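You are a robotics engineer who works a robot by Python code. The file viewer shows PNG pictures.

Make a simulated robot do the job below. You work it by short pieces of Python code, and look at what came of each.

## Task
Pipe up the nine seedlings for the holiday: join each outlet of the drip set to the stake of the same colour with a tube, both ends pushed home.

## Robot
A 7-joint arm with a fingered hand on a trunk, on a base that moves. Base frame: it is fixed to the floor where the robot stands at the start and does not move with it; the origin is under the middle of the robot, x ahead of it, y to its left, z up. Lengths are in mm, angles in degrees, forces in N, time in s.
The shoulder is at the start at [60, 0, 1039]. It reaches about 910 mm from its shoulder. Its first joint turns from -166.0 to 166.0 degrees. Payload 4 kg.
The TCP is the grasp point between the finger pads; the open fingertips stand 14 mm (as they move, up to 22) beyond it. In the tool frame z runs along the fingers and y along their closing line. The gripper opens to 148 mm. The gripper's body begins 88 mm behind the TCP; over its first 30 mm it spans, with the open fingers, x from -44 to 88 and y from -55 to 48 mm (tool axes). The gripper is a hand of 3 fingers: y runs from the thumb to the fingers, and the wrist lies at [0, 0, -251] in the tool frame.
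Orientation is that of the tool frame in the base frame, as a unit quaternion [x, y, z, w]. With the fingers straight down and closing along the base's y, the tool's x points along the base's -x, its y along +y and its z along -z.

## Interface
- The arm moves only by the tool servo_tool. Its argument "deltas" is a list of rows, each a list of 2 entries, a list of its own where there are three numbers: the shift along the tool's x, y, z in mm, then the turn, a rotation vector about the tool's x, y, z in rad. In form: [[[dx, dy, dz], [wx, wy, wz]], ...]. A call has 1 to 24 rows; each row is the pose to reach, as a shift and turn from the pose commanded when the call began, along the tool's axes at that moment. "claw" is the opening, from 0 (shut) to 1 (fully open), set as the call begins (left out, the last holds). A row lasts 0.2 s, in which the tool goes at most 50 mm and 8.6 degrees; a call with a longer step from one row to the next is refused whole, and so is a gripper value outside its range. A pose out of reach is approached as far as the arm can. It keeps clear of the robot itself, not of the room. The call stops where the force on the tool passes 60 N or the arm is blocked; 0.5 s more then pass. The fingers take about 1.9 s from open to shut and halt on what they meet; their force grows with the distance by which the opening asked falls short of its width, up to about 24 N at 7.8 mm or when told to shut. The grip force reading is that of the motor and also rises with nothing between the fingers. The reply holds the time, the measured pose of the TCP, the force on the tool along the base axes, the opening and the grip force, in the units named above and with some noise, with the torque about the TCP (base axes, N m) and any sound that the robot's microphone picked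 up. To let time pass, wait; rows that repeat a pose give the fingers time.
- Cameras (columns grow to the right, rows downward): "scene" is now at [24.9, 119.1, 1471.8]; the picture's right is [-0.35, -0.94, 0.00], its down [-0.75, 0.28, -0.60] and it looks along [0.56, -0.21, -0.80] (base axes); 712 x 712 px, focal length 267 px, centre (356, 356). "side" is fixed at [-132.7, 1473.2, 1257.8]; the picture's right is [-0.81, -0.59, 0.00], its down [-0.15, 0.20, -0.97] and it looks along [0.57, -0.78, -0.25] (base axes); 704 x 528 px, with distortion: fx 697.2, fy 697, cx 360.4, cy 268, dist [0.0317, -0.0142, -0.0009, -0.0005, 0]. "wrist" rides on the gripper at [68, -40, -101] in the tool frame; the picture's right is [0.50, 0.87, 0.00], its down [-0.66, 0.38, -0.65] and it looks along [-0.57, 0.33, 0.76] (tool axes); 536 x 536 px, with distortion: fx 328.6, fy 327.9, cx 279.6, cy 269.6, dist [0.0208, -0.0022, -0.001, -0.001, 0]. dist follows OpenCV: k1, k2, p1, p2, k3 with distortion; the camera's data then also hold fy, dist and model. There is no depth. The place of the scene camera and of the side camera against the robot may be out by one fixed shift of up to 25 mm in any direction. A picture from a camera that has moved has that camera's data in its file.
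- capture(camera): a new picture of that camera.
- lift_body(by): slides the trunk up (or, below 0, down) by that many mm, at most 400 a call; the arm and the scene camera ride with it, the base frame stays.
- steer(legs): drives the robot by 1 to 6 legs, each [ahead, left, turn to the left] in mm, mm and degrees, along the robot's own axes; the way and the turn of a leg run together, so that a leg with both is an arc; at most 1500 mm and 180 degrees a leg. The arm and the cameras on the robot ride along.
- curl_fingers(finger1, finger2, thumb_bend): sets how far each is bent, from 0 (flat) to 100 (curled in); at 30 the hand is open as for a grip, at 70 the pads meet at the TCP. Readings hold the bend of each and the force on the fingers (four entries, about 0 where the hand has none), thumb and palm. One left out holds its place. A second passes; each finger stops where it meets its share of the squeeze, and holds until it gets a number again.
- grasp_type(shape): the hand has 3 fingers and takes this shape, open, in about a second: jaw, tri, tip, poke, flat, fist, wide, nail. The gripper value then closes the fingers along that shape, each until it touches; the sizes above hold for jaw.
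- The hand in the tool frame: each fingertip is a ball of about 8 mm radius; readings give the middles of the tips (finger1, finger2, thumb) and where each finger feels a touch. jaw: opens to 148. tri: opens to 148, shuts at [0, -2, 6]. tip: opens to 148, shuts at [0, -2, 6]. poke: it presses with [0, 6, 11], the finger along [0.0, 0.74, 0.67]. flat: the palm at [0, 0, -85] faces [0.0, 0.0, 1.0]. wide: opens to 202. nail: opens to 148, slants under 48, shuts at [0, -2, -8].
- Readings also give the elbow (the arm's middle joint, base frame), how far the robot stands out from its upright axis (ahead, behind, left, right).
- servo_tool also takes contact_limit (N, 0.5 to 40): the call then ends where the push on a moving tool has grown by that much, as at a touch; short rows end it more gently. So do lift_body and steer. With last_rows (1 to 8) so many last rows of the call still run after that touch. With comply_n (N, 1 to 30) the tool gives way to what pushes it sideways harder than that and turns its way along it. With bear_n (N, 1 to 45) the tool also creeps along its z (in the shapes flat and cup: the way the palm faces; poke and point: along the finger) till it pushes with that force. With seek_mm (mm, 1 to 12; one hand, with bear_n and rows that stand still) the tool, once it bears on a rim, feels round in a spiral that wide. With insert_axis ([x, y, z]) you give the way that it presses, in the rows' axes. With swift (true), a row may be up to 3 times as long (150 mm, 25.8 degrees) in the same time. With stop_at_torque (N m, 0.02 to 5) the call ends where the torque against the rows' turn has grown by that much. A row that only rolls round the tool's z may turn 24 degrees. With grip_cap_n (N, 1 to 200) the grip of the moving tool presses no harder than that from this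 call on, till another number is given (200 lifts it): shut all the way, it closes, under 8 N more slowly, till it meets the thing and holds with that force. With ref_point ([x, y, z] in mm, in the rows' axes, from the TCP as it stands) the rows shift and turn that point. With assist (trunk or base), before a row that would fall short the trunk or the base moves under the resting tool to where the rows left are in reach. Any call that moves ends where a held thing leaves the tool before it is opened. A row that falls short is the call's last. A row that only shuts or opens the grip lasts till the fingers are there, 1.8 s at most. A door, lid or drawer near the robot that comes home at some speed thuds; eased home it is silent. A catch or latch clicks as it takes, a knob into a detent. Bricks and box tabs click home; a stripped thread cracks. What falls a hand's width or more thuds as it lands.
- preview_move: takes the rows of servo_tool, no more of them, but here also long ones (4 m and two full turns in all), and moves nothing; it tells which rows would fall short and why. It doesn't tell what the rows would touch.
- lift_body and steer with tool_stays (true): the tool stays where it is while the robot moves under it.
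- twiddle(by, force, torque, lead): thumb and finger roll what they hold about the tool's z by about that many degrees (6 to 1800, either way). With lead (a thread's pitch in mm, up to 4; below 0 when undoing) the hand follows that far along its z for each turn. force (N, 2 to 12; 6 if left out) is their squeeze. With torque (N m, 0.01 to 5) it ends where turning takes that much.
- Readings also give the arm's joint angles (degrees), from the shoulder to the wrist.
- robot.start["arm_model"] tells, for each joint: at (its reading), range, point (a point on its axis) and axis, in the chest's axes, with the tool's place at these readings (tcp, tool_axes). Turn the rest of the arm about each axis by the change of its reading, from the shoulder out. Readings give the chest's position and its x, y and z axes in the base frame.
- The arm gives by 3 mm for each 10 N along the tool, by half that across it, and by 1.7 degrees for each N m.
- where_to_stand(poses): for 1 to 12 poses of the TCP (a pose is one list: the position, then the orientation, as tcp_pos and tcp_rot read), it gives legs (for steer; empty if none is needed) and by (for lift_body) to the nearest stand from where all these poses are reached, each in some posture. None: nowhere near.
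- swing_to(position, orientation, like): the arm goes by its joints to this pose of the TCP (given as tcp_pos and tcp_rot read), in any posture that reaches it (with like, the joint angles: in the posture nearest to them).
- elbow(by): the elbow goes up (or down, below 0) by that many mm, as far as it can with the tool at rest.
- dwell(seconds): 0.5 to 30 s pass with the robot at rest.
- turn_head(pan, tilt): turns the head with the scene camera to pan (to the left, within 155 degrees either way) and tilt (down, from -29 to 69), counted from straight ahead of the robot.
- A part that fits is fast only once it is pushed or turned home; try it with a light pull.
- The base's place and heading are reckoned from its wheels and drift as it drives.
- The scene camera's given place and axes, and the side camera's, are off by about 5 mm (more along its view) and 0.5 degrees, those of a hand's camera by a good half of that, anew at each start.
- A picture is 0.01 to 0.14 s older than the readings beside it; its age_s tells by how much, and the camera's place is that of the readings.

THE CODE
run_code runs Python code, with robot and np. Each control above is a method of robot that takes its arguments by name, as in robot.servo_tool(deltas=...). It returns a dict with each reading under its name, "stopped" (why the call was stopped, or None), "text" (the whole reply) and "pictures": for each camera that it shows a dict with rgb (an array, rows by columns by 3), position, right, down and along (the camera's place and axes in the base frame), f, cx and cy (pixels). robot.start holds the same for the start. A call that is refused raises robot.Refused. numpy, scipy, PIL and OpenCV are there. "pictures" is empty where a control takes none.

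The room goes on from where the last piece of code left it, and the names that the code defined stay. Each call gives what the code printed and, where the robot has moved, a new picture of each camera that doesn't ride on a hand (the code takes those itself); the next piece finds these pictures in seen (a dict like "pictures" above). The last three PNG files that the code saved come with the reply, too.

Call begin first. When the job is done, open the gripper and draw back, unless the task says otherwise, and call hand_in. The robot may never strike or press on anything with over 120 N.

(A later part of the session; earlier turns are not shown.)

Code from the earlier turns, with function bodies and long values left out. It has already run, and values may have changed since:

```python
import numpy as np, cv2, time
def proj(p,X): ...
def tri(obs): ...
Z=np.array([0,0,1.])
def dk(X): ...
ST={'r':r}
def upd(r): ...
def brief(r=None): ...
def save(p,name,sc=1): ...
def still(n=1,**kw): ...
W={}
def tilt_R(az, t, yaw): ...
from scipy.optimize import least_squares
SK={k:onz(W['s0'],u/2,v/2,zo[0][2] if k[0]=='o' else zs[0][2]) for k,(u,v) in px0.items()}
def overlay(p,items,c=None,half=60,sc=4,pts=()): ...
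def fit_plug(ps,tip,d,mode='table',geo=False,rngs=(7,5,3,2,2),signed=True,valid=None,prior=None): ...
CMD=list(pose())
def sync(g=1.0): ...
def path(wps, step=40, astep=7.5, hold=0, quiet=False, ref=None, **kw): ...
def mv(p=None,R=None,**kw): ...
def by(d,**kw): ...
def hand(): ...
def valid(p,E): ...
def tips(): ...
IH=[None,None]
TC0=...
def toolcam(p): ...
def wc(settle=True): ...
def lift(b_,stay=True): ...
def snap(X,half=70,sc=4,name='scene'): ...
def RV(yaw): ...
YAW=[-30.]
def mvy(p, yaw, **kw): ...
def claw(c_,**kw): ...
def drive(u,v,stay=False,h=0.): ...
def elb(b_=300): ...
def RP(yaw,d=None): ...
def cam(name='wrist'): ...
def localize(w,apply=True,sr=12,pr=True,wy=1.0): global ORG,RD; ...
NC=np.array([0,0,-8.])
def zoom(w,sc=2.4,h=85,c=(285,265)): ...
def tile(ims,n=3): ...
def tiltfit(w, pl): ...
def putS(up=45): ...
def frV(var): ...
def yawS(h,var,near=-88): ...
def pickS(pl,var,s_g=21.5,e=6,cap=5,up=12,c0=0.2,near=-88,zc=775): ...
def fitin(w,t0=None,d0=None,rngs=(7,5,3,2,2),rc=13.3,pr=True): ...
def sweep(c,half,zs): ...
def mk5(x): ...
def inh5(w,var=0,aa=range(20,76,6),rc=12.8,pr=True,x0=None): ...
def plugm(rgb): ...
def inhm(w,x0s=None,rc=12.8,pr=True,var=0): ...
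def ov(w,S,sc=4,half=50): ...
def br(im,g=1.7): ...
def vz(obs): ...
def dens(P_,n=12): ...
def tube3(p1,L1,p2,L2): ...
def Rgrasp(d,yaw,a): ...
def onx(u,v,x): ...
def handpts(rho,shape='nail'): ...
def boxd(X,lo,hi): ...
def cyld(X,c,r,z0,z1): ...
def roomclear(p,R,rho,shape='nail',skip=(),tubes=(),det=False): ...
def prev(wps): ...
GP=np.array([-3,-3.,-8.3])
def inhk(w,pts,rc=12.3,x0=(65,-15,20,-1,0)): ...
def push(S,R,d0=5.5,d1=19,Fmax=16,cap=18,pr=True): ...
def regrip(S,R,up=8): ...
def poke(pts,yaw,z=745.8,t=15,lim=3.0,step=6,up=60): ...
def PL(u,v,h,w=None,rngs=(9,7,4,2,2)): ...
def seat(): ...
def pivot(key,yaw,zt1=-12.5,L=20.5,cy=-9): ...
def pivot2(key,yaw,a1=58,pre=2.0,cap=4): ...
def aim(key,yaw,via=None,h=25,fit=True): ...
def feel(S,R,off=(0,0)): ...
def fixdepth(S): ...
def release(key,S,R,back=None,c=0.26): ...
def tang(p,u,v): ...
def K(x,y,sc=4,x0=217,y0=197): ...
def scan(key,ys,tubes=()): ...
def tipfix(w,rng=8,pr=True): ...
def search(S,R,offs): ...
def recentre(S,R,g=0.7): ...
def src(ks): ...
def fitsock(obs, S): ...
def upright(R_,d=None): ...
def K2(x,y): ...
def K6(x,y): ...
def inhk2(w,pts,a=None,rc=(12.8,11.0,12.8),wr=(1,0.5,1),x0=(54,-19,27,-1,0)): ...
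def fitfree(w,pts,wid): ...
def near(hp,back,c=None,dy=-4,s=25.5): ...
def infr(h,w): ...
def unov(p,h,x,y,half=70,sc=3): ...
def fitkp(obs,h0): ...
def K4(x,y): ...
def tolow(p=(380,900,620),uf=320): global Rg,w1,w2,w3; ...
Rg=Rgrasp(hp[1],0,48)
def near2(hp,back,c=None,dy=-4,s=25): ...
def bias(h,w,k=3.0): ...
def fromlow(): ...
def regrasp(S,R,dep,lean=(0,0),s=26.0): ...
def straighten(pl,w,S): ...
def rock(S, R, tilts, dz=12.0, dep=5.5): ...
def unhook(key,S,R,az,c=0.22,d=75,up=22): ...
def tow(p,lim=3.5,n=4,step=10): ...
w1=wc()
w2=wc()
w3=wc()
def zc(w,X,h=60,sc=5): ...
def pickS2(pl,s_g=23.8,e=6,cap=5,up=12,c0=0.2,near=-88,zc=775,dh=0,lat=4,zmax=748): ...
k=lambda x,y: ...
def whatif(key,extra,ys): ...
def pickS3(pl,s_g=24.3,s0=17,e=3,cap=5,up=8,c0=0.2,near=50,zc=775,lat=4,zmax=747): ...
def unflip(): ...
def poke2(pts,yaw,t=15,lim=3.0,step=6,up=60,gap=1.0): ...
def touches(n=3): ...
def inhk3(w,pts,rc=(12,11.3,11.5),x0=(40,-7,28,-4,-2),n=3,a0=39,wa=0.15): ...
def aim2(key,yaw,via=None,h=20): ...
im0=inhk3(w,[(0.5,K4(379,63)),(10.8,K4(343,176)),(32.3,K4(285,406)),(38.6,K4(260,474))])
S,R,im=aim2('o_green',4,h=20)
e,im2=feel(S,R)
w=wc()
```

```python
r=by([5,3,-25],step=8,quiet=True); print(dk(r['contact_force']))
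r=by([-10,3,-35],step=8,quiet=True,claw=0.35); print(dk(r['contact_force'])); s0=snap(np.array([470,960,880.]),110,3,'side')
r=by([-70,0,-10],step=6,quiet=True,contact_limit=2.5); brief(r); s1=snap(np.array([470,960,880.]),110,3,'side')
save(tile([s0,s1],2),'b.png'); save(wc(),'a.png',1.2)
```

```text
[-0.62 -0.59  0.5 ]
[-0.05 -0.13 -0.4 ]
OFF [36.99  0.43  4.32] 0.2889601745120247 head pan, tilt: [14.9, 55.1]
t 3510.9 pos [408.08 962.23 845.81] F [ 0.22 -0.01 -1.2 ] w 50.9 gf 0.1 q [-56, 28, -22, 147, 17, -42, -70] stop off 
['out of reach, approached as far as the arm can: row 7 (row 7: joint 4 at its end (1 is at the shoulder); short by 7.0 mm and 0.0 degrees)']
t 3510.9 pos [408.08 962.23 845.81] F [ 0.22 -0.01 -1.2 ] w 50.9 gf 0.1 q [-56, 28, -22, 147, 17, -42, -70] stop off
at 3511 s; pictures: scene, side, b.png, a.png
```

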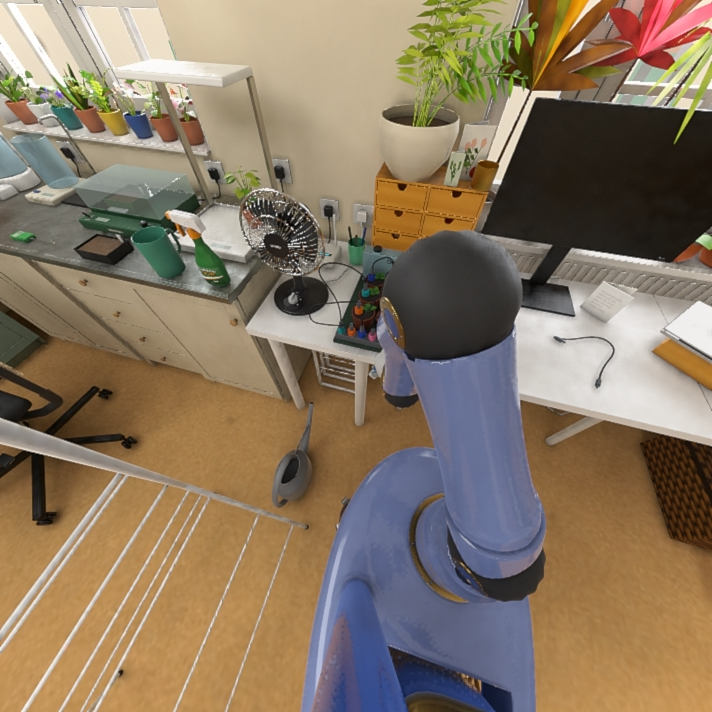

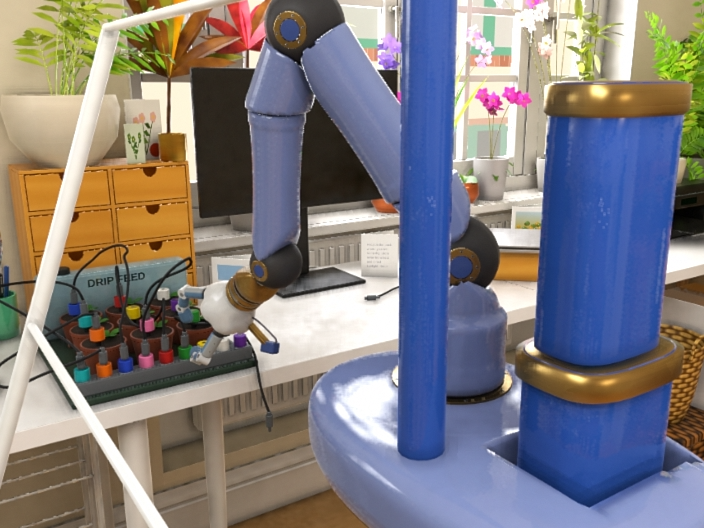

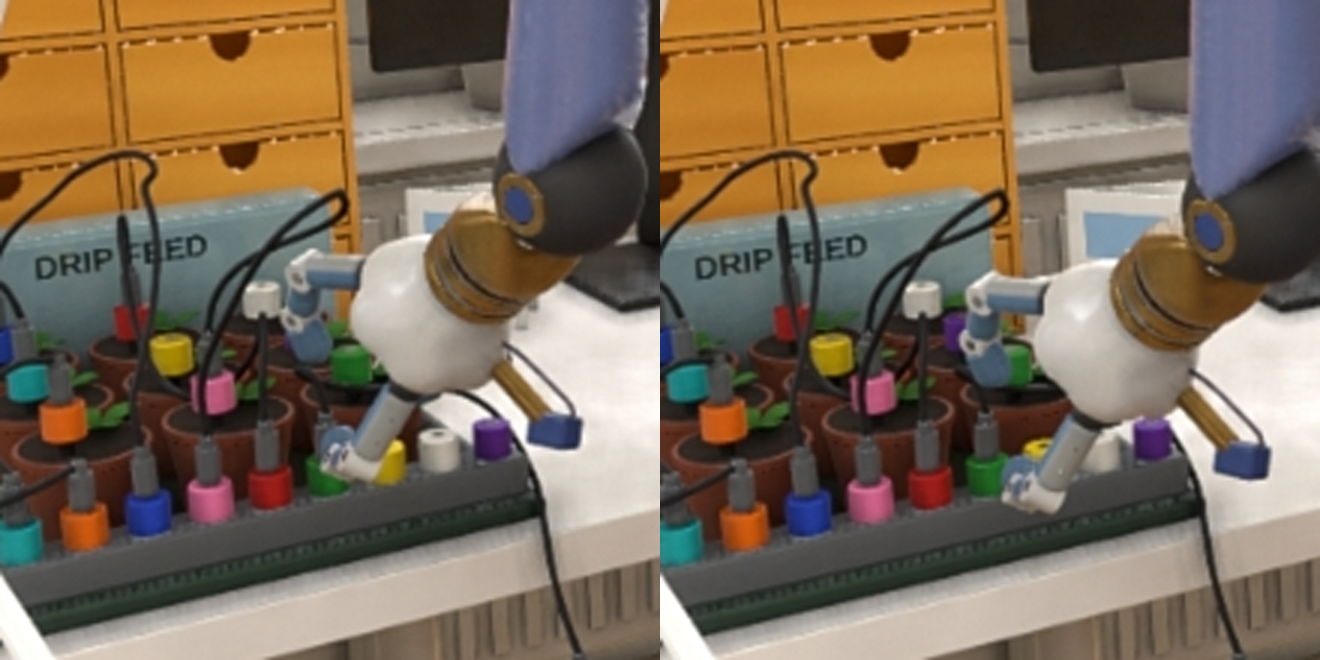

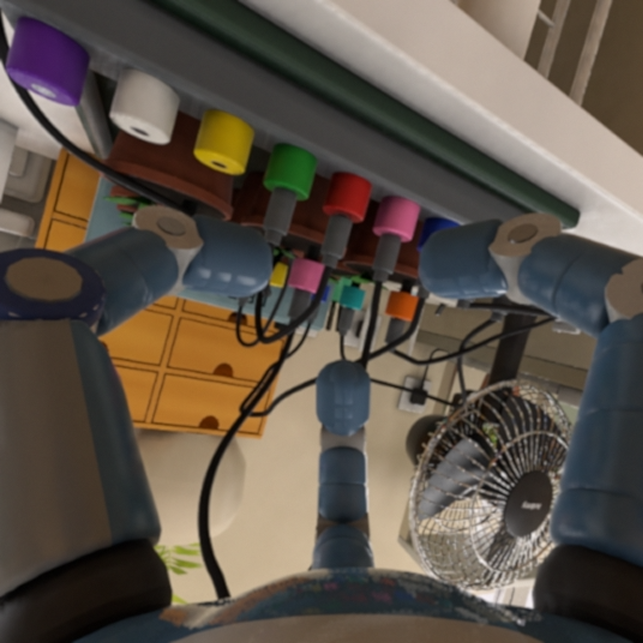

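```python
drive(-140,690,stay=True)
r=mv([340,930,860],step=15,quiet=True)
r=mv([305,900,890],RV(5),step=20,quiet=True,claw=0.7); YAW[0]=5
w=wc(); ps=cam('side'); save(w,'a.png',1.3); save(snap(np.array([420,830,680.]),60,5,'side'),'b.png'); brief(ST['r']); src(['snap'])
```

```text
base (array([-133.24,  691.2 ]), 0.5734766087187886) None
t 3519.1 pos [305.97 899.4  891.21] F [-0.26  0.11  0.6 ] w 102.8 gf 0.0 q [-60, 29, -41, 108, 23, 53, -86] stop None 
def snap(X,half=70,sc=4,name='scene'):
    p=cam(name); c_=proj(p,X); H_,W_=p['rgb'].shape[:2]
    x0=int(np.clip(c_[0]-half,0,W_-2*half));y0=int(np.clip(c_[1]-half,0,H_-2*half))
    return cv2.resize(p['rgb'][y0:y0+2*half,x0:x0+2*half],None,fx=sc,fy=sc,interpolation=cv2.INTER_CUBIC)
at 3519 s; pictures: scene, side, a.png, b.png
```

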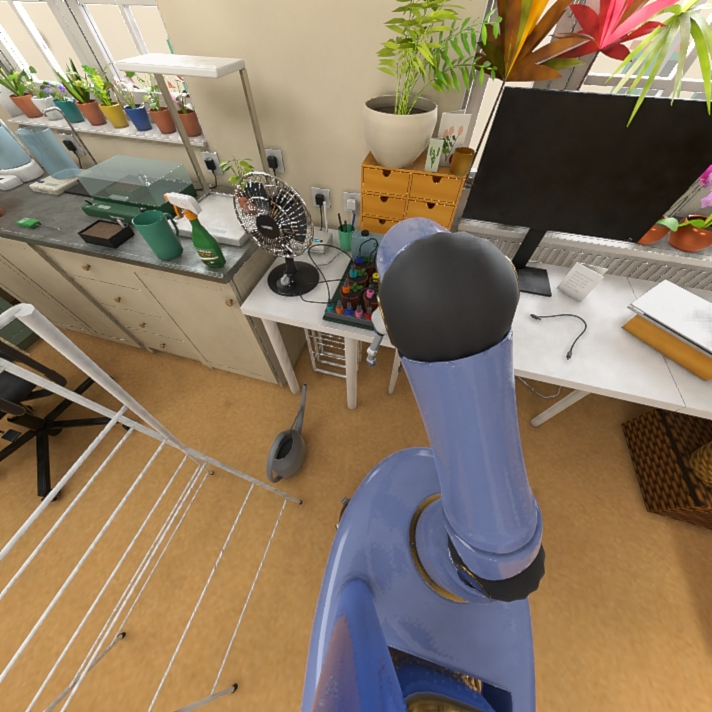

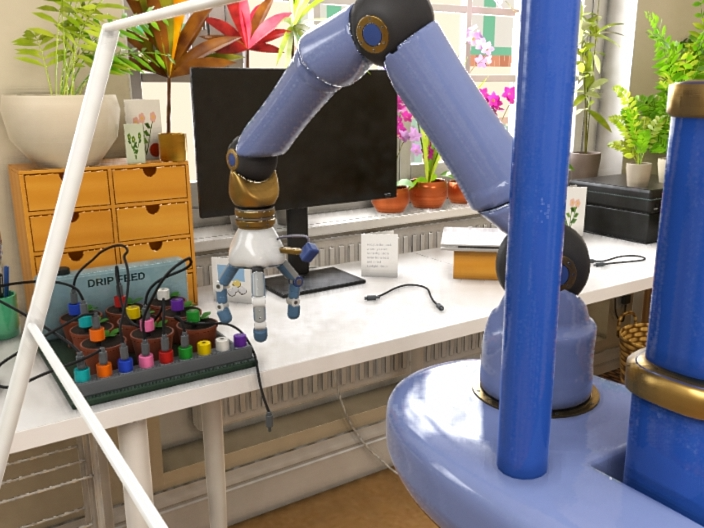

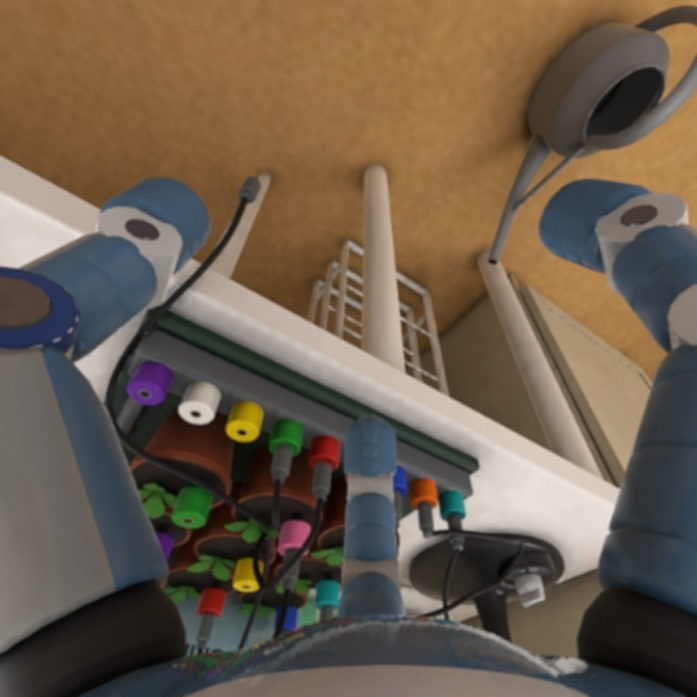

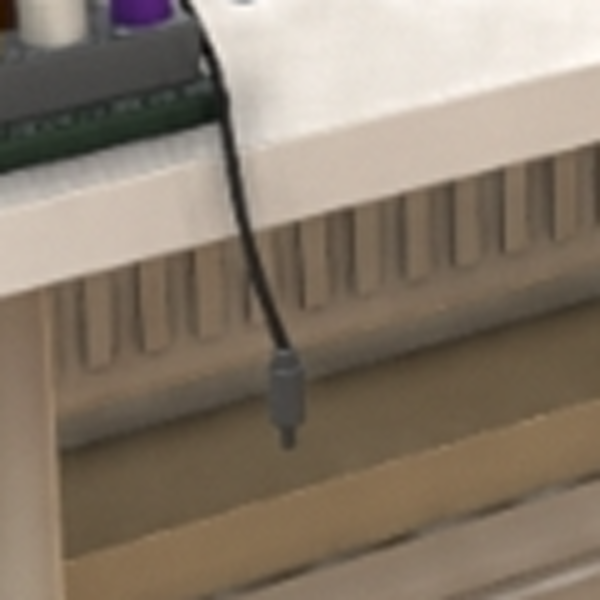

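```python
c_=proj(ps,np.array([420,830,680.])); o_=np.array([int(c_[0]-60),int(c_[1]-60)])
print(tri([(w,250/1.3,187/1.3),(ps,*(np.array([287,392])/5+o_))]))
L1=np.array([(240,210),(210,260),(175,298),(140,335),(112,385),(118,430),(160,465),(220,495),(270,525)])/1.3
L2=[(268,408),(262,388),(256,362),(248,342),(238,329),(222,323),(200,324),(180,320)]
print(tube3(w,L1,ps,L2).round())
```

```text
(array([392.87, 849.56, 660.79]), [0.8, 0.8])
[[399. 851. 689.   1.]
 [427. 849. 724.   0.]
 [458. 841. 741.   0.]
 [494. 832. 752.   0.]
 [531. 831. 773.   0.]
 [550. 849. 794.   0.]
 [558. 886. 805.   1.]
 [543. 932. 821.   1.]
 [512. 962. 843.   8.]]
at 3519 s; pictures: none, as the robot has not moved
```

```python
def tolow2(p,uf=290):
    global Rg,w1,w2,w3
    p=np.array(p,float); claw(0.6); mvy([uf,p[1],890],5,quiet=True); lift(-250)
    Rg=Rgrasp(-Z,0,38); YAW[0]=0
    r=path([([uf,p[1],780],RV(5)),([uf+10,p[1],p[2]+50],tilt_R(185,30,5)),(p,Rg)],step=25,astep=5); elb(150)
    upd(robot.dwell(seconds=1)); w1=wc(); mv(p+[10,-50,-5],Rg,step=15,quiet=True); w2=wc(); mv(p+[10,30,-5],Rg,step=15,quiet=True); w3=wc()
    save(tile([w1['rgb'],w2['rgb'],w3['rgb']],3),'b.png')
tolow2((325,825,680))
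```

```text
t 3525.8 pos [287.77 823.67 893.51] F [-0.45  0.03  0.1 ] w 88.5 gf 0.0 q [-64, 7, -50, 87, 5, 89, -80] stop None 
OFF [-2.72  2.05  7.81] 3.8142675434272872 head pan, tilt: [14.9, 55.1]
t 3529.2 pos [322.28 827.05 687.81] F [-0.55 -0.23  0.6 ] w 88.5 gf 0.1 q [-58, 3, -27, 147, -121, 25, 56] stop off 
['out of reach, approached as far as the arm can: row 16 (row 16: joint 4 at its end (1 is at the shoulder); short by 9.0 mm and 4.0 degrees)']
t 3529.7 pos [322.5  827.03 688.21] F [-0.27 -0.66  0.2 ] w 88.5 gf 0.1 q [-58, 3, -27, 147, -121, 25, 56] stop None 
OFF [-8.83 47.18 12.31] 3.441609138098361 head pan, tilt: [14.9, 55.1]
t 3531.7 pos [326.17 822.18 687.31] F [-0.21  0.24 -0.3 ] w 88.5 gf 0.1 q [-57, 4, -28, 146, -122, 25, 56] stop off 
['out of reach, approached as far as the arm can: row 1 (row 1: joint 4 at its end (1 is at the shoulder); short by 8.0 mm and 1.0 degrees)']
at 3534 s; pictures: scene, side, b.png
```

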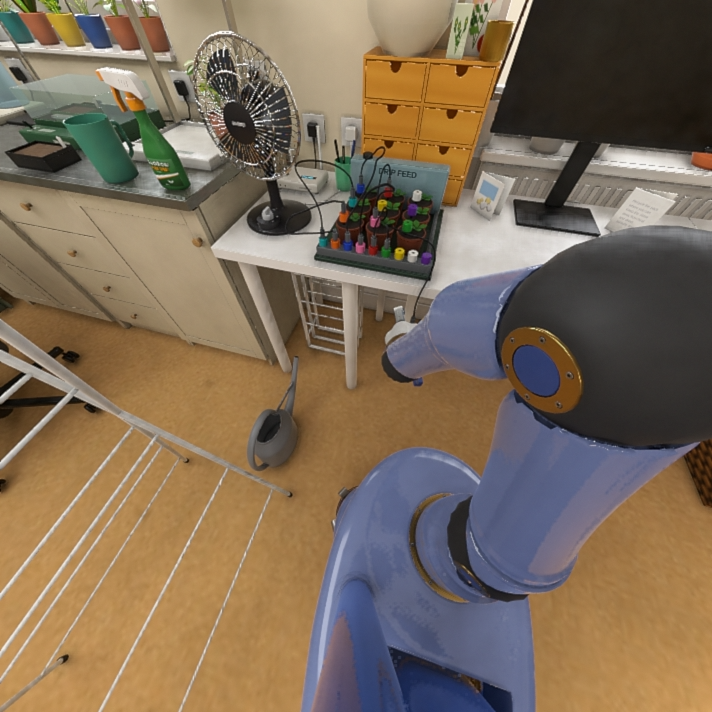

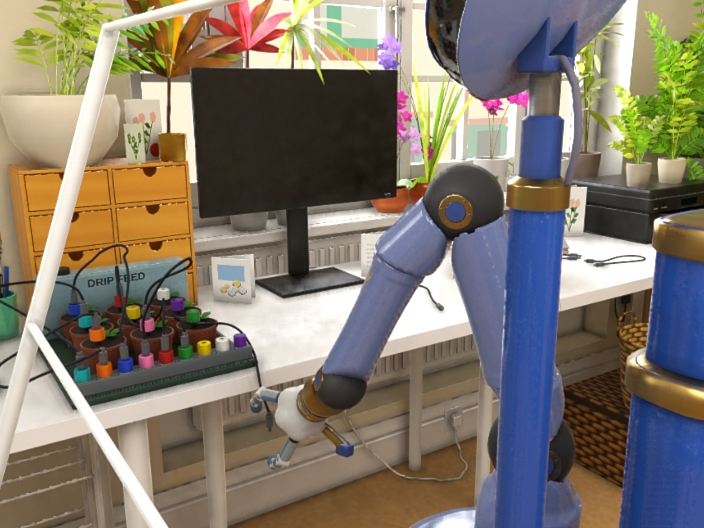

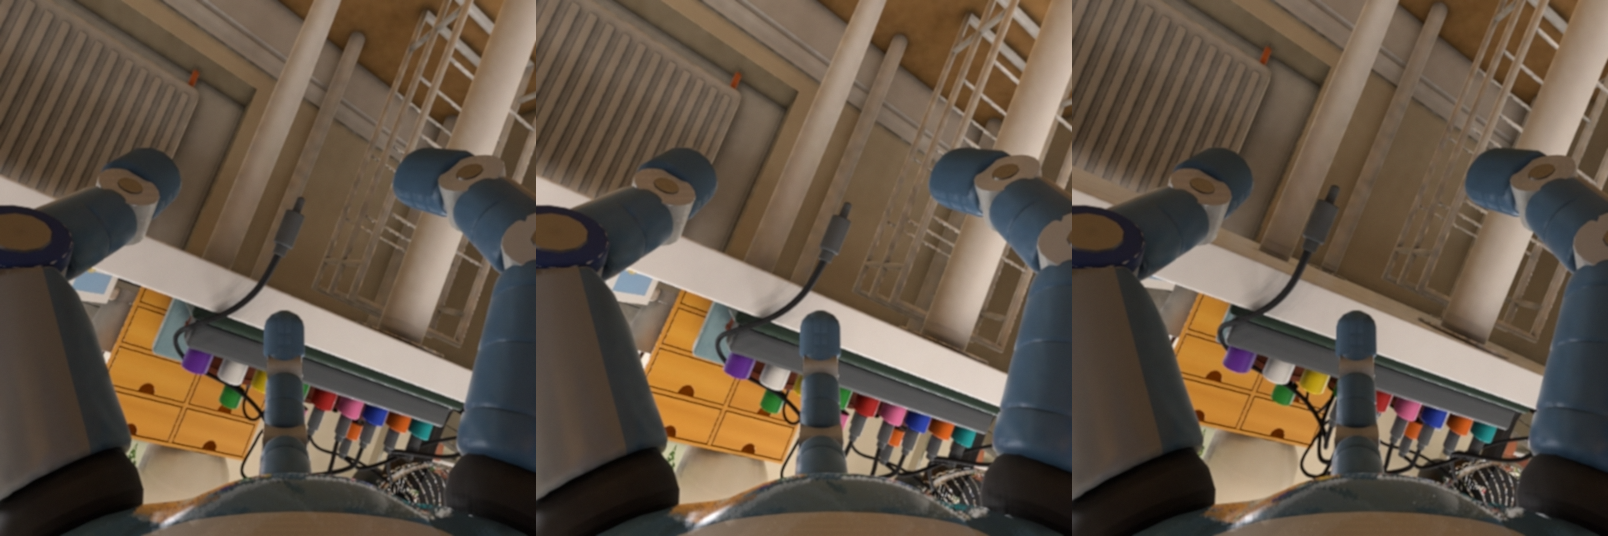

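```python
drive(-215,680,stay=True); elb(100)
mv([340,800,672],Rg,step=15,quiet=True); w1=wc(); mv([340,870,672],Rg,step=15,quiet=True); w3=wc(); mv([345,835,672],Rg,step=15,quiet=True); w2=wc(); brief(ST['r'])
h0=(np.array([393,849.5,640.]),-Z)
def zc(w,X,h=50,sc=5):
    u,v=proj(w,X); u=int(np.clip(u,h,536-h)); v=int(np.clip(v,h,536-h)); print(u-h,v-h); return zoom(w,sc,h,(u,v))
save(br(tile([zc(w_,np.array([393,849.5,661])) for w_ in (w1,w2,w3)],3),1.8),'a.png')
```

```text
base (array([-222.32,  680.33]), 0.67347660871879) None
t 3537.1 pos [335.03 858.8  676.61] F [ 0.22 -0.01  0.1 ] w 88.5 gf 0.0 q [-53, 21, -26, 130, -130, 21, 68] stop None 
t 3542.2 pos [344.74 836.31 673.21] F [-0.29  0.42  0.6 ] w 88.5 gf 0.1 q [-47, 21, -24, 130, -137, 22, 72] stop None 
285 215
238 187
178 162
at 3542 s; pictures: scene, side, a.png
```

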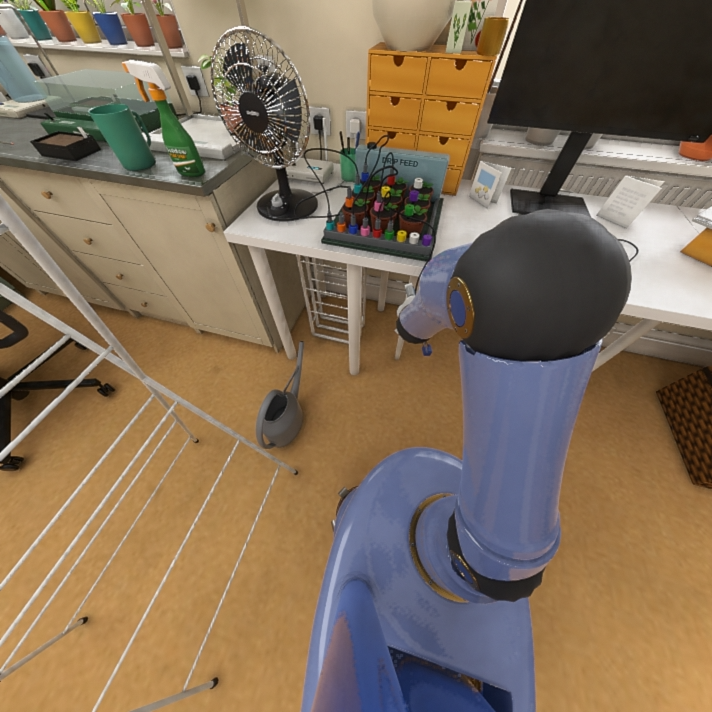

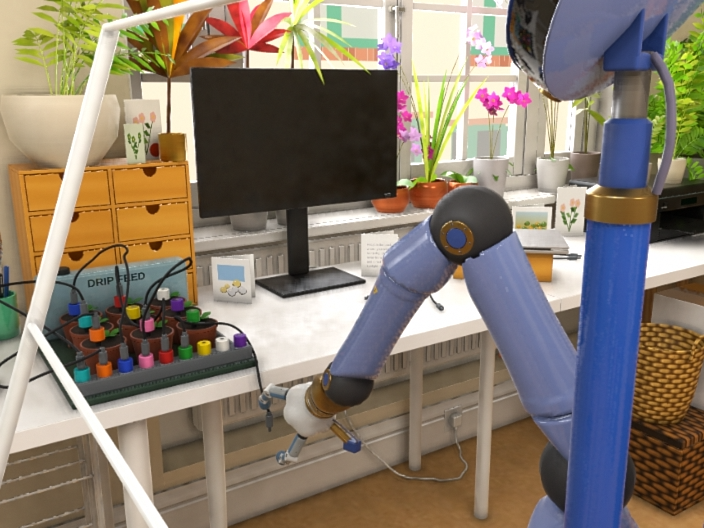

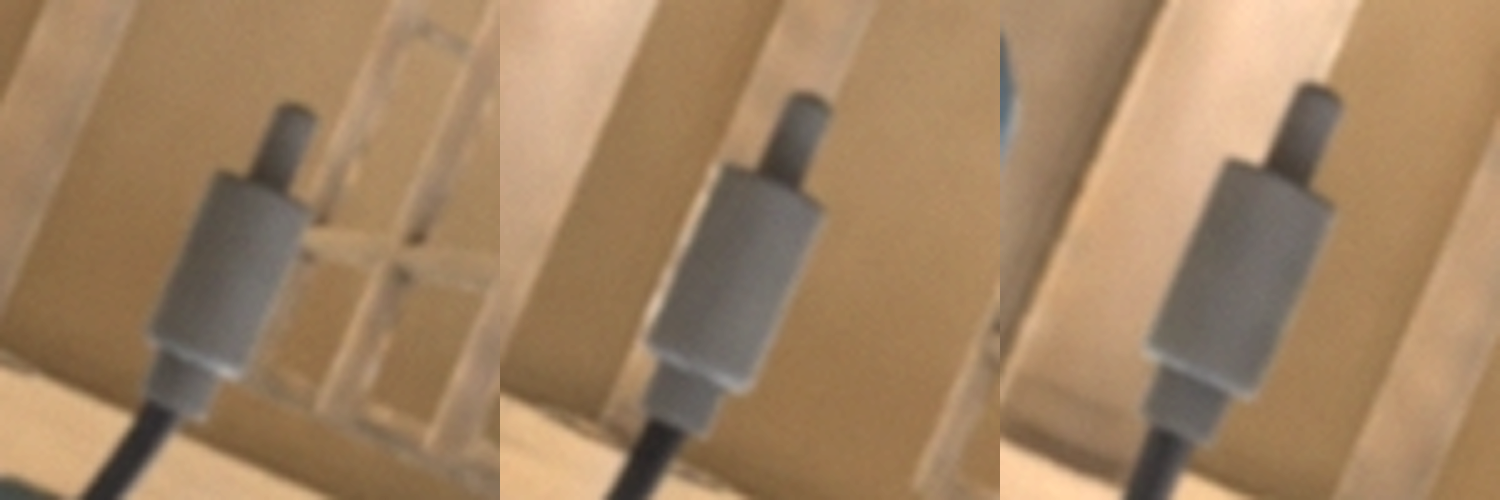

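```python
k=lambda o,x,y:(o[0]+(x%500)/5,o[1]+y/5)
o1,o2,o3=(285,215),(238,187),(178,162)
h=fitkp([(w1,[(0.5,k(o1,298,108)),(38.6,k(o1,175,405))]),(w2,[(0.5,k(o2,810,98)),(38.6,k(o2,678,420))]),(w3,[(0.5,k(o3,1321,90)),(38.6,k(o3,1181,424))])],h0); print(h)
o=fit_plug([w1,w2,w3],h[0],h[1],mode='free',valid=valid,rngs=(4,3,2,2)); print(o[0],o[1],o[3]); h=o[:2]
Rg=Rgrasp(h[1],0,38)
near2(h,45,0.3,s=28); near2(h,18,0.3,s=28); w=wc(); print(infr(h,w)); save(br(overlay(w,[h],c=(285,250),half=90,sc=3.5),1.6),'a.png'); hand()
```

```text
kp res [ 0.5  0.   0.6 -0.9  0.1 -0.1  0.  -0.7 -0.8  0.8 -0.2  0.7  0. ]
(array([395.42, 849.23, 642.23]), array([-0.02, -0.03, -1.  ]))
[396.48 849.44 642.27] [ 0.01 -0.01 -1.  ] (0.24, [73, 102, 107])
(array([10.47, -6.8 , 24.67]), array([0.79, 0.  , 0.62]))
  tips [[26.5, 15.5, -9.2], [-26.7, 15.0, -7.6], [-0.2, -29.2, -8.1]] ff [0.0, 0.0, 0.1, 0.1, 0.0, 0.0] gf 0.0 touch None F [ 0.12 -0.28 -0.8 ]
at 3546 s; pictures: scene, side, a.png
```

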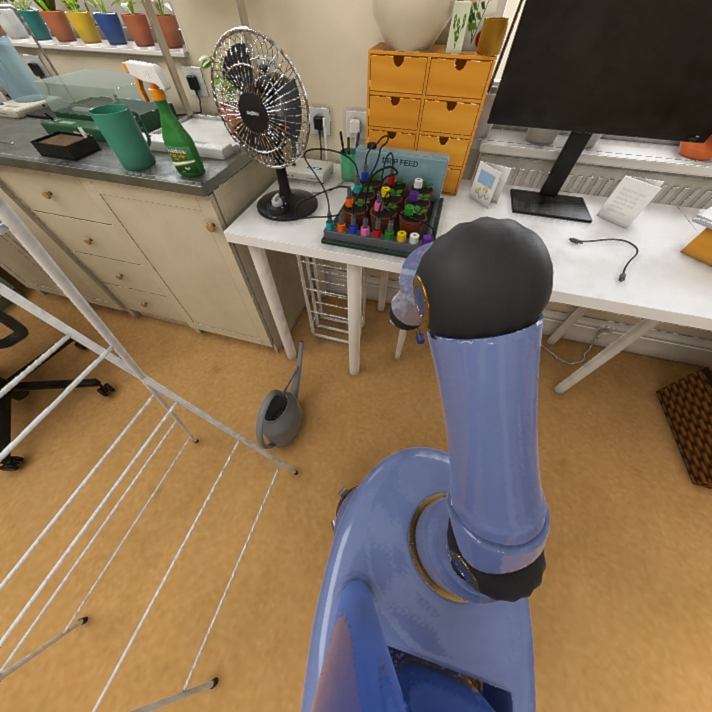

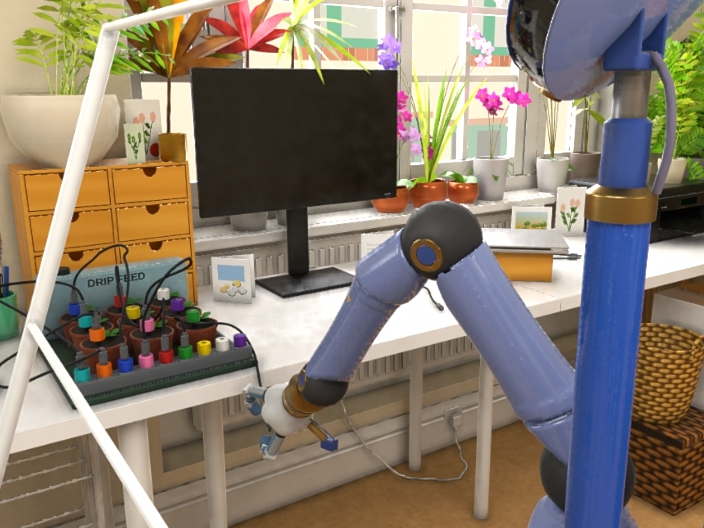

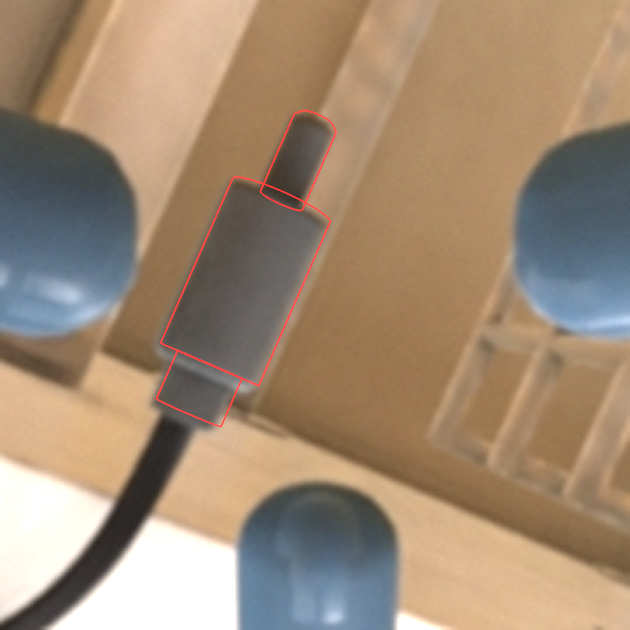

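```python
DG=np.array([0.78,-0.10,0.62]); DG/=np.linalg.norm(DG); TG=np.array([23.0,-6.3,8.2])
Rg=RP(0,DG); hg=bias(h,w)
a_=np.r_[Rg[:2,2],0]; a_/=np.linalg.norm(a_)
mv(hg[0]-14*a_,Rg,ref=TG,step=6,quiet=True,claw=0.24)
r=mv(hg[0],Rg,ref=TG,step=3,quiet=True); upd(robot.dwell(seconds=1)); w=wc(); print(infr(hg,w)); hand()
q=toolcam(w); save(br(overlay(q,[(TG,DG)],c=(285,245),half=75,sc=4),1.6),'a.png')
```

```text
(array([22.8 , -6.26,  9.41]), array([ 0.77, -0.11,  0.62]))
  tips [[21.6, 12.0, -8.2], [-22.3, 11.6, -8.2], [-0.3, -25.1, -8.1]] ff [0.1, 0.0, 0.0, 0.1, 0.0, 0.1] gf 0.1 touch None F [-0.06  0.41  0.3 ]
at 3549 s; pictures: scene, side, a.png
```

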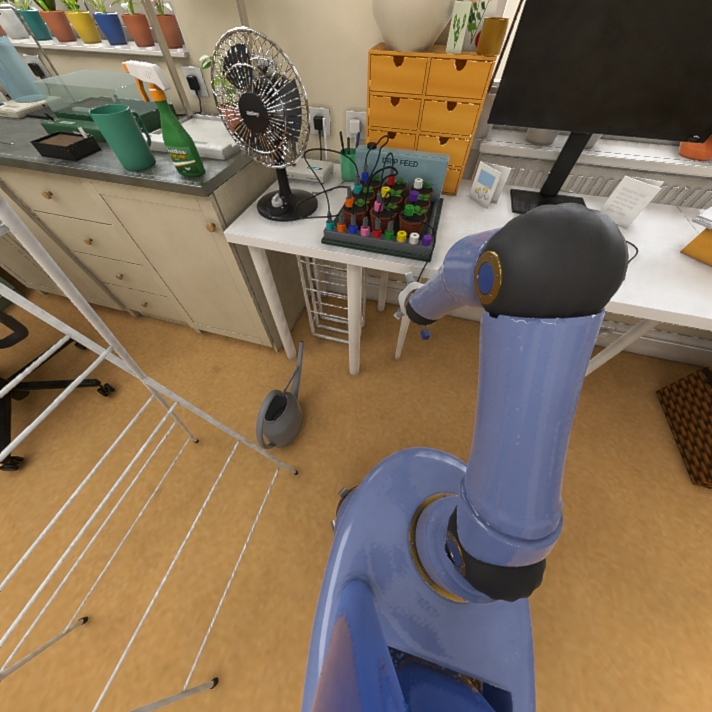

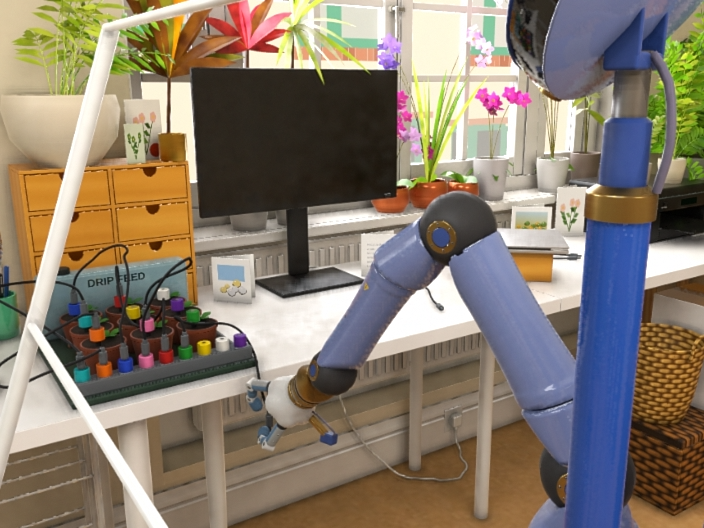

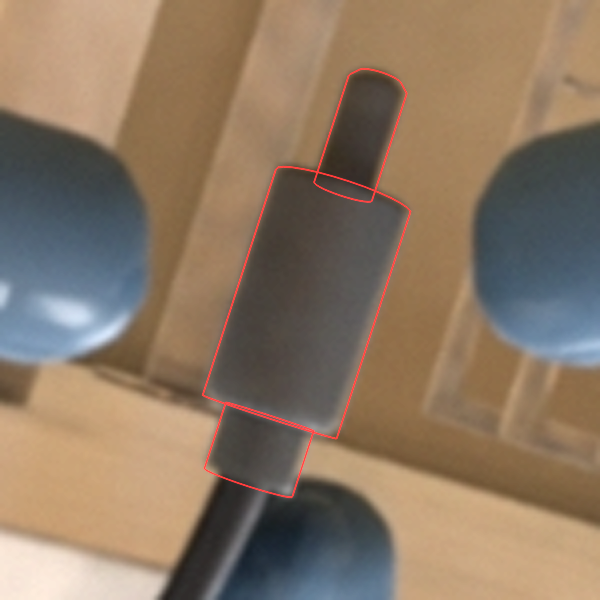

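```python
ims=[]
still(9,claw=0,grip_cap_n=4); hand(); ims.append(zoom(cam('wrist'),3,75,(285,245)))
still(4,claw=0,grip_cap_n=8); hand(); ims.append(zoom(cam('wrist'),3,75,(285,245)))
still(4,claw=0,grip_cap_n=11); hand(); w=wc()
save(br(tile(ims,2),1.6),'a.png'); save(br(zoom(w,4,75,(285,245)),1.6),'b.png')
```

```text
tips [[7.7, 3.7, -6.8], [-3.5, 3.9, -7.1], [0.3, -6.9, -6.1]] ff [0.2, 0.0, 0.0, 0.0, 0.0, 0.1] gf 3.5 touch None F [-0.98 -1.28 -0.1 ]
  tips [[6.8, 4.6, -7.4], [-3.9, 3.6, -8.1], [0.5, -7.1, -8.0]] ff [0.0, 0.1, 0.0, 0.0, 0.1, 0.0] gf 8.4 touch None F [ 0.22 -0.01  0.4 ]
  tips [[8.1, 2.8, -8.0], [-3.1, 4.3, -7.4], [-0.3, -6.1, -8.7]] ff [0.1, 0.0, 0.0, 0.0, 0.0, 0.1] gf 11.0 touch None F [-0.68 -0.18 -0.1 ]
at 3555 s; pictures: scene, side, a.png, b.png
```

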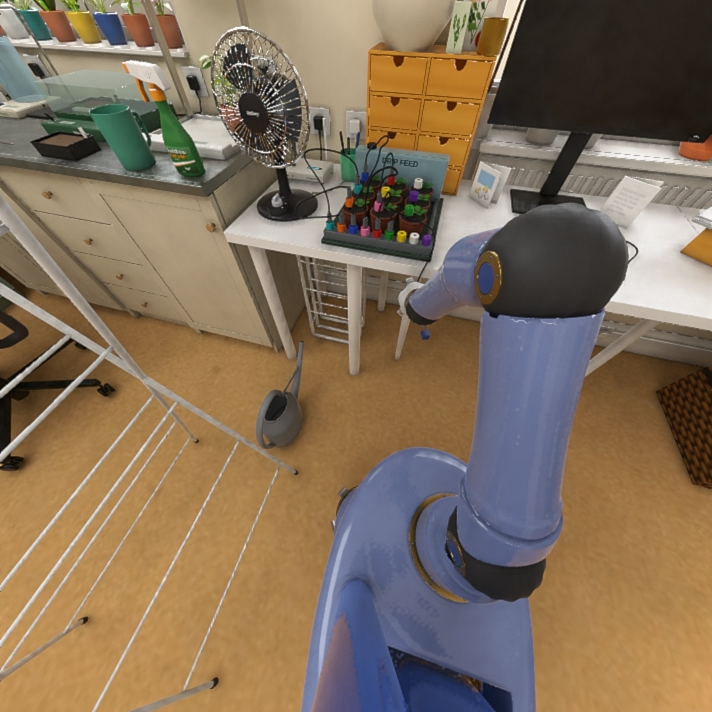

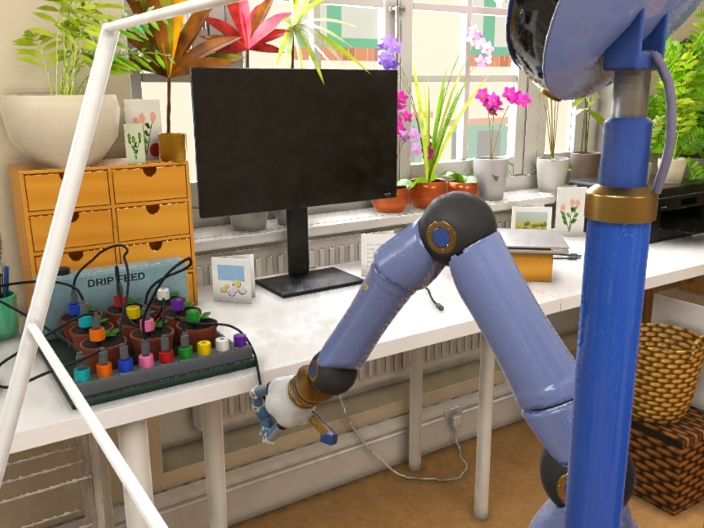

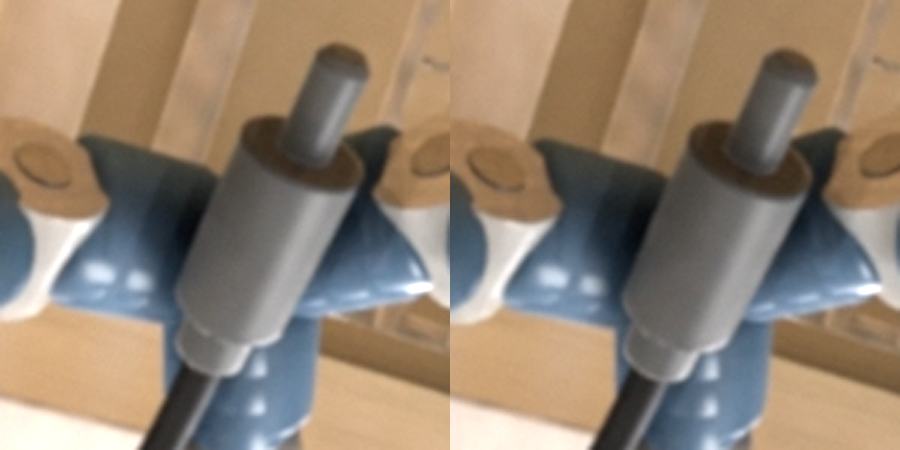

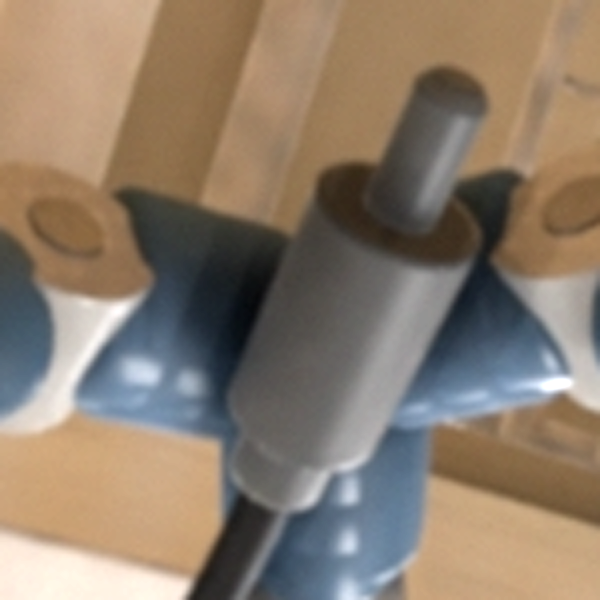

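```python
claw(0.26,grip_cap_n=200); sync()
n_=np.array([-0.62,0,0.785]); TG2=TG+4.0*n_-1.0*DG
r=mv(hg[0],Rg,ref=TG2,step=3,quiet=True,claw=0.22); upd(robot.dwell(seconds=2.5)); w=wc(); print(infr(hg,w))
q=toolcam(w); save(br(overlay(q,[(TG2,DG)],c=(285,245),half=75,sc=4),1.6),'a.png')
```

```text
(array([19.76, -5.19,  9.83]), array([ 0.77, -0.11,  0.63]))
at 3561 s; pictures: scene, side, a.png
```

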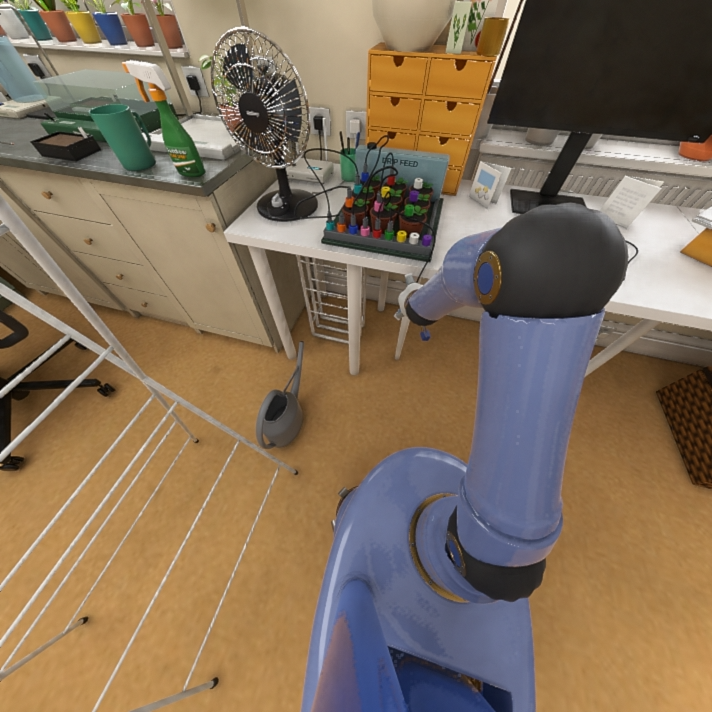

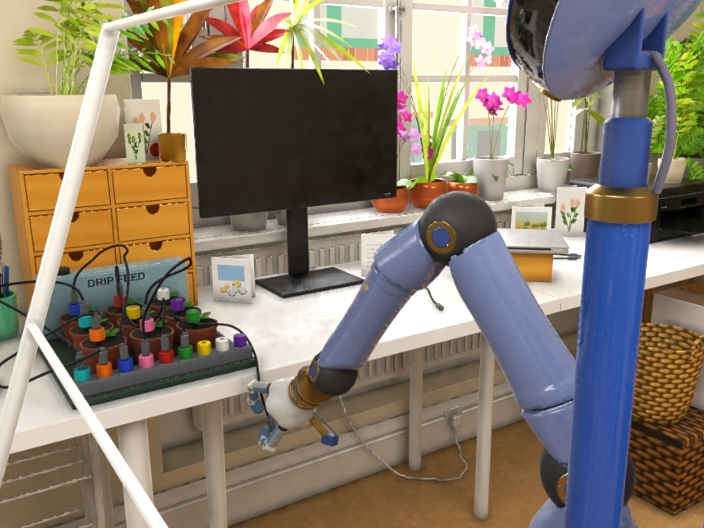

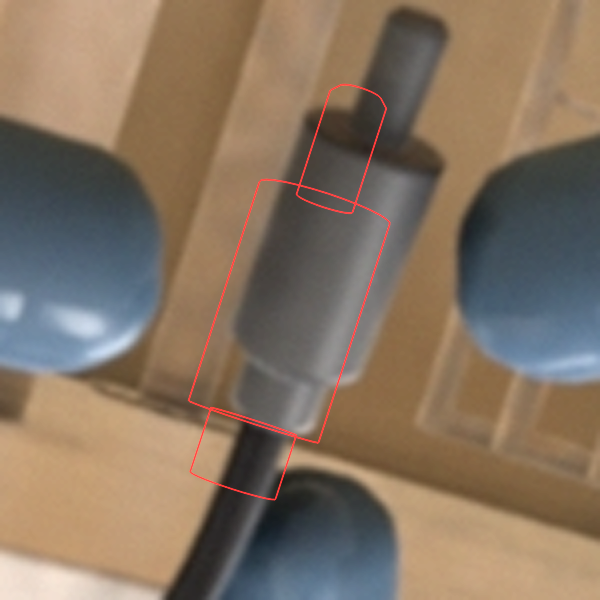

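```python
claw(0.42); p0=CMD[0].copy(); wa=wc()
mv(p0+[-14,-16,0],step=5,quiet=True); wb=wc(); mv(p0+[-14,14,0],step=5,quiet=True); wc_=wc()
X=np.array([388,849,663.]); save(br(tile([zc(w_,X,70,3.6) for w_ in (wa,wb,wc_)],3),1.8),'a.png')
```

```text
221 178
242 189
174 163
at 3568 s; pictures: scene, side, a.png
```

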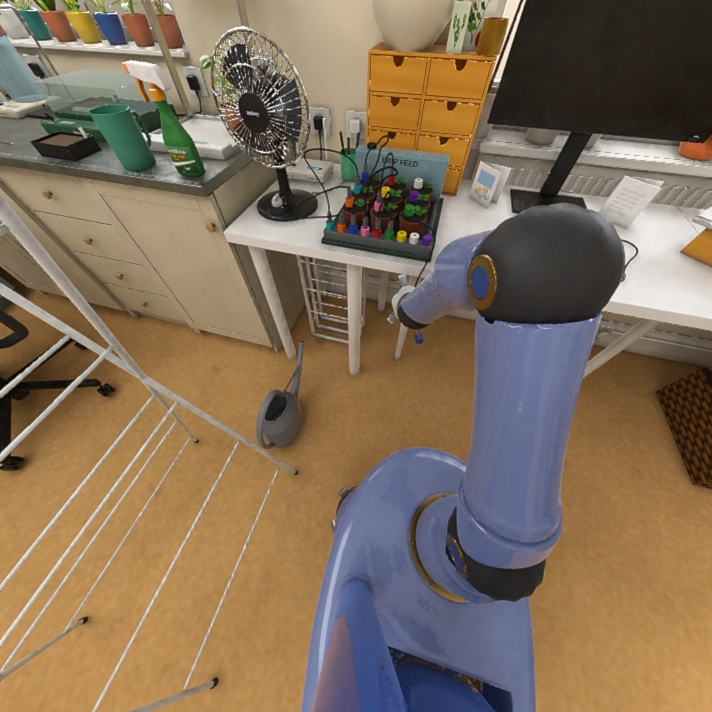

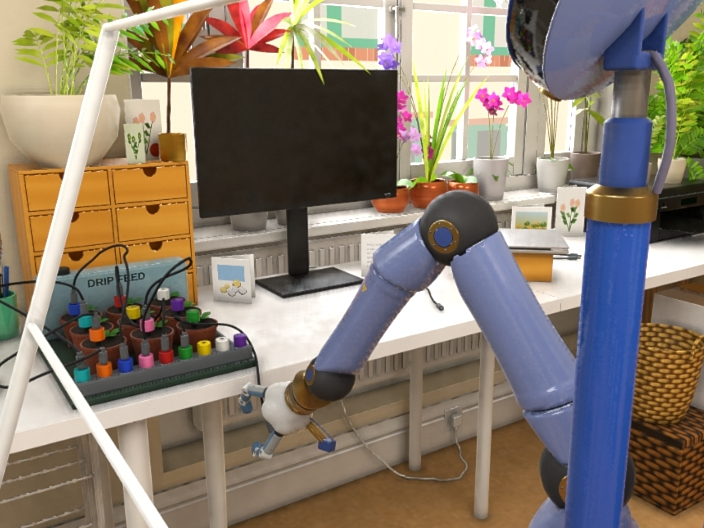

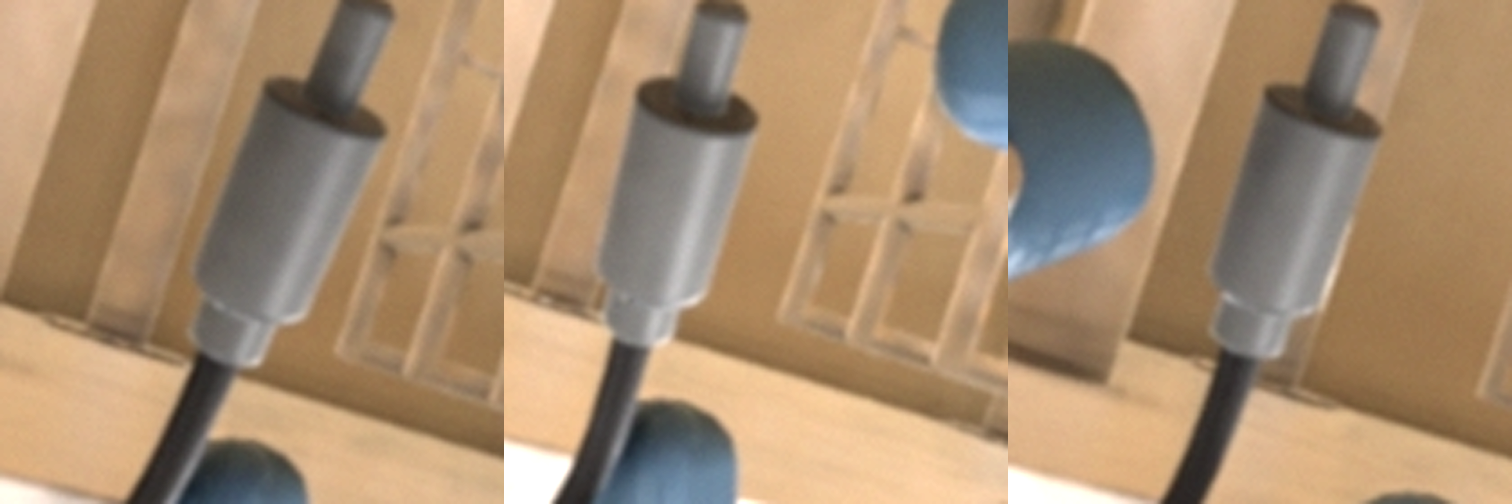

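```python
k=lambda o,x,y:(o[0]+x/3.6,o[1]+y/3.6)
o1,o2,o3=(221,178),(242,189),(174,163)
h=fitkp([(wa,[(0.3,k(o1,366,6)),(38.6,k(o1,226,348))]),(wb,[(0.3,k(o2,218,10)),(38.6,k(o2,136,333))]),(wc_,[(0.3,k(o3,347,12)),(38.6,k(o3,240,338))])],h0); print(h)
o=fit_plug([wa,wb,wc_],h[0],h[1],mode='free',valid=valid,rngs=(4,3,2,2)); print(o[0],o[1],o[3]); h=o[:2]
save(br(tile([overlay(w_,[h],half=70,sc=3) for w_ in (wa,wb,wc_)],3),1.6),'a.png')
```

```text
kp res [-16.1   0.9  -7.2  -5.4  21.    7.   16.9  -5.5  -6.5   4.5  -3.9  -1.6   0. ]
(array([404.1 , 852.66, 633.38]), array([-0.1 , -0.02, -1.  ]))
[404.77 854.32 632.87] [-0.17 -0.03 -0.98] (0.24, [74, 20, 74])
at 3568 s; pictures: a.png
```

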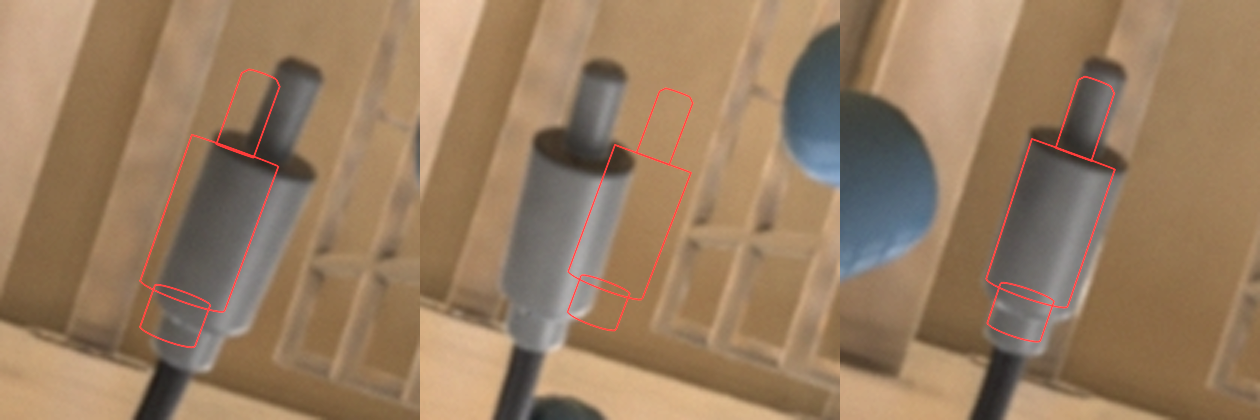

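```python
mv(p0+[-32,28,0],step=6,quiet=True); upd(robot.dwell(seconds=1.5)); wa=wc()
mv(p0+[-48,10,0],step=6,quiet=True); wb=wc(); mv(p0+[-48,-30,0],step=6,quiet=True); wc_=wc()
X=np.array([385,849,660.]); save(br(tile([zc(w_,X,70,3.6) for w_ in (wa,wb,wc_)],3),1.8),'a.png')
```

```text
136 142
166 159
240 184
at 3576 s; pictures: scene, side, a.png
```

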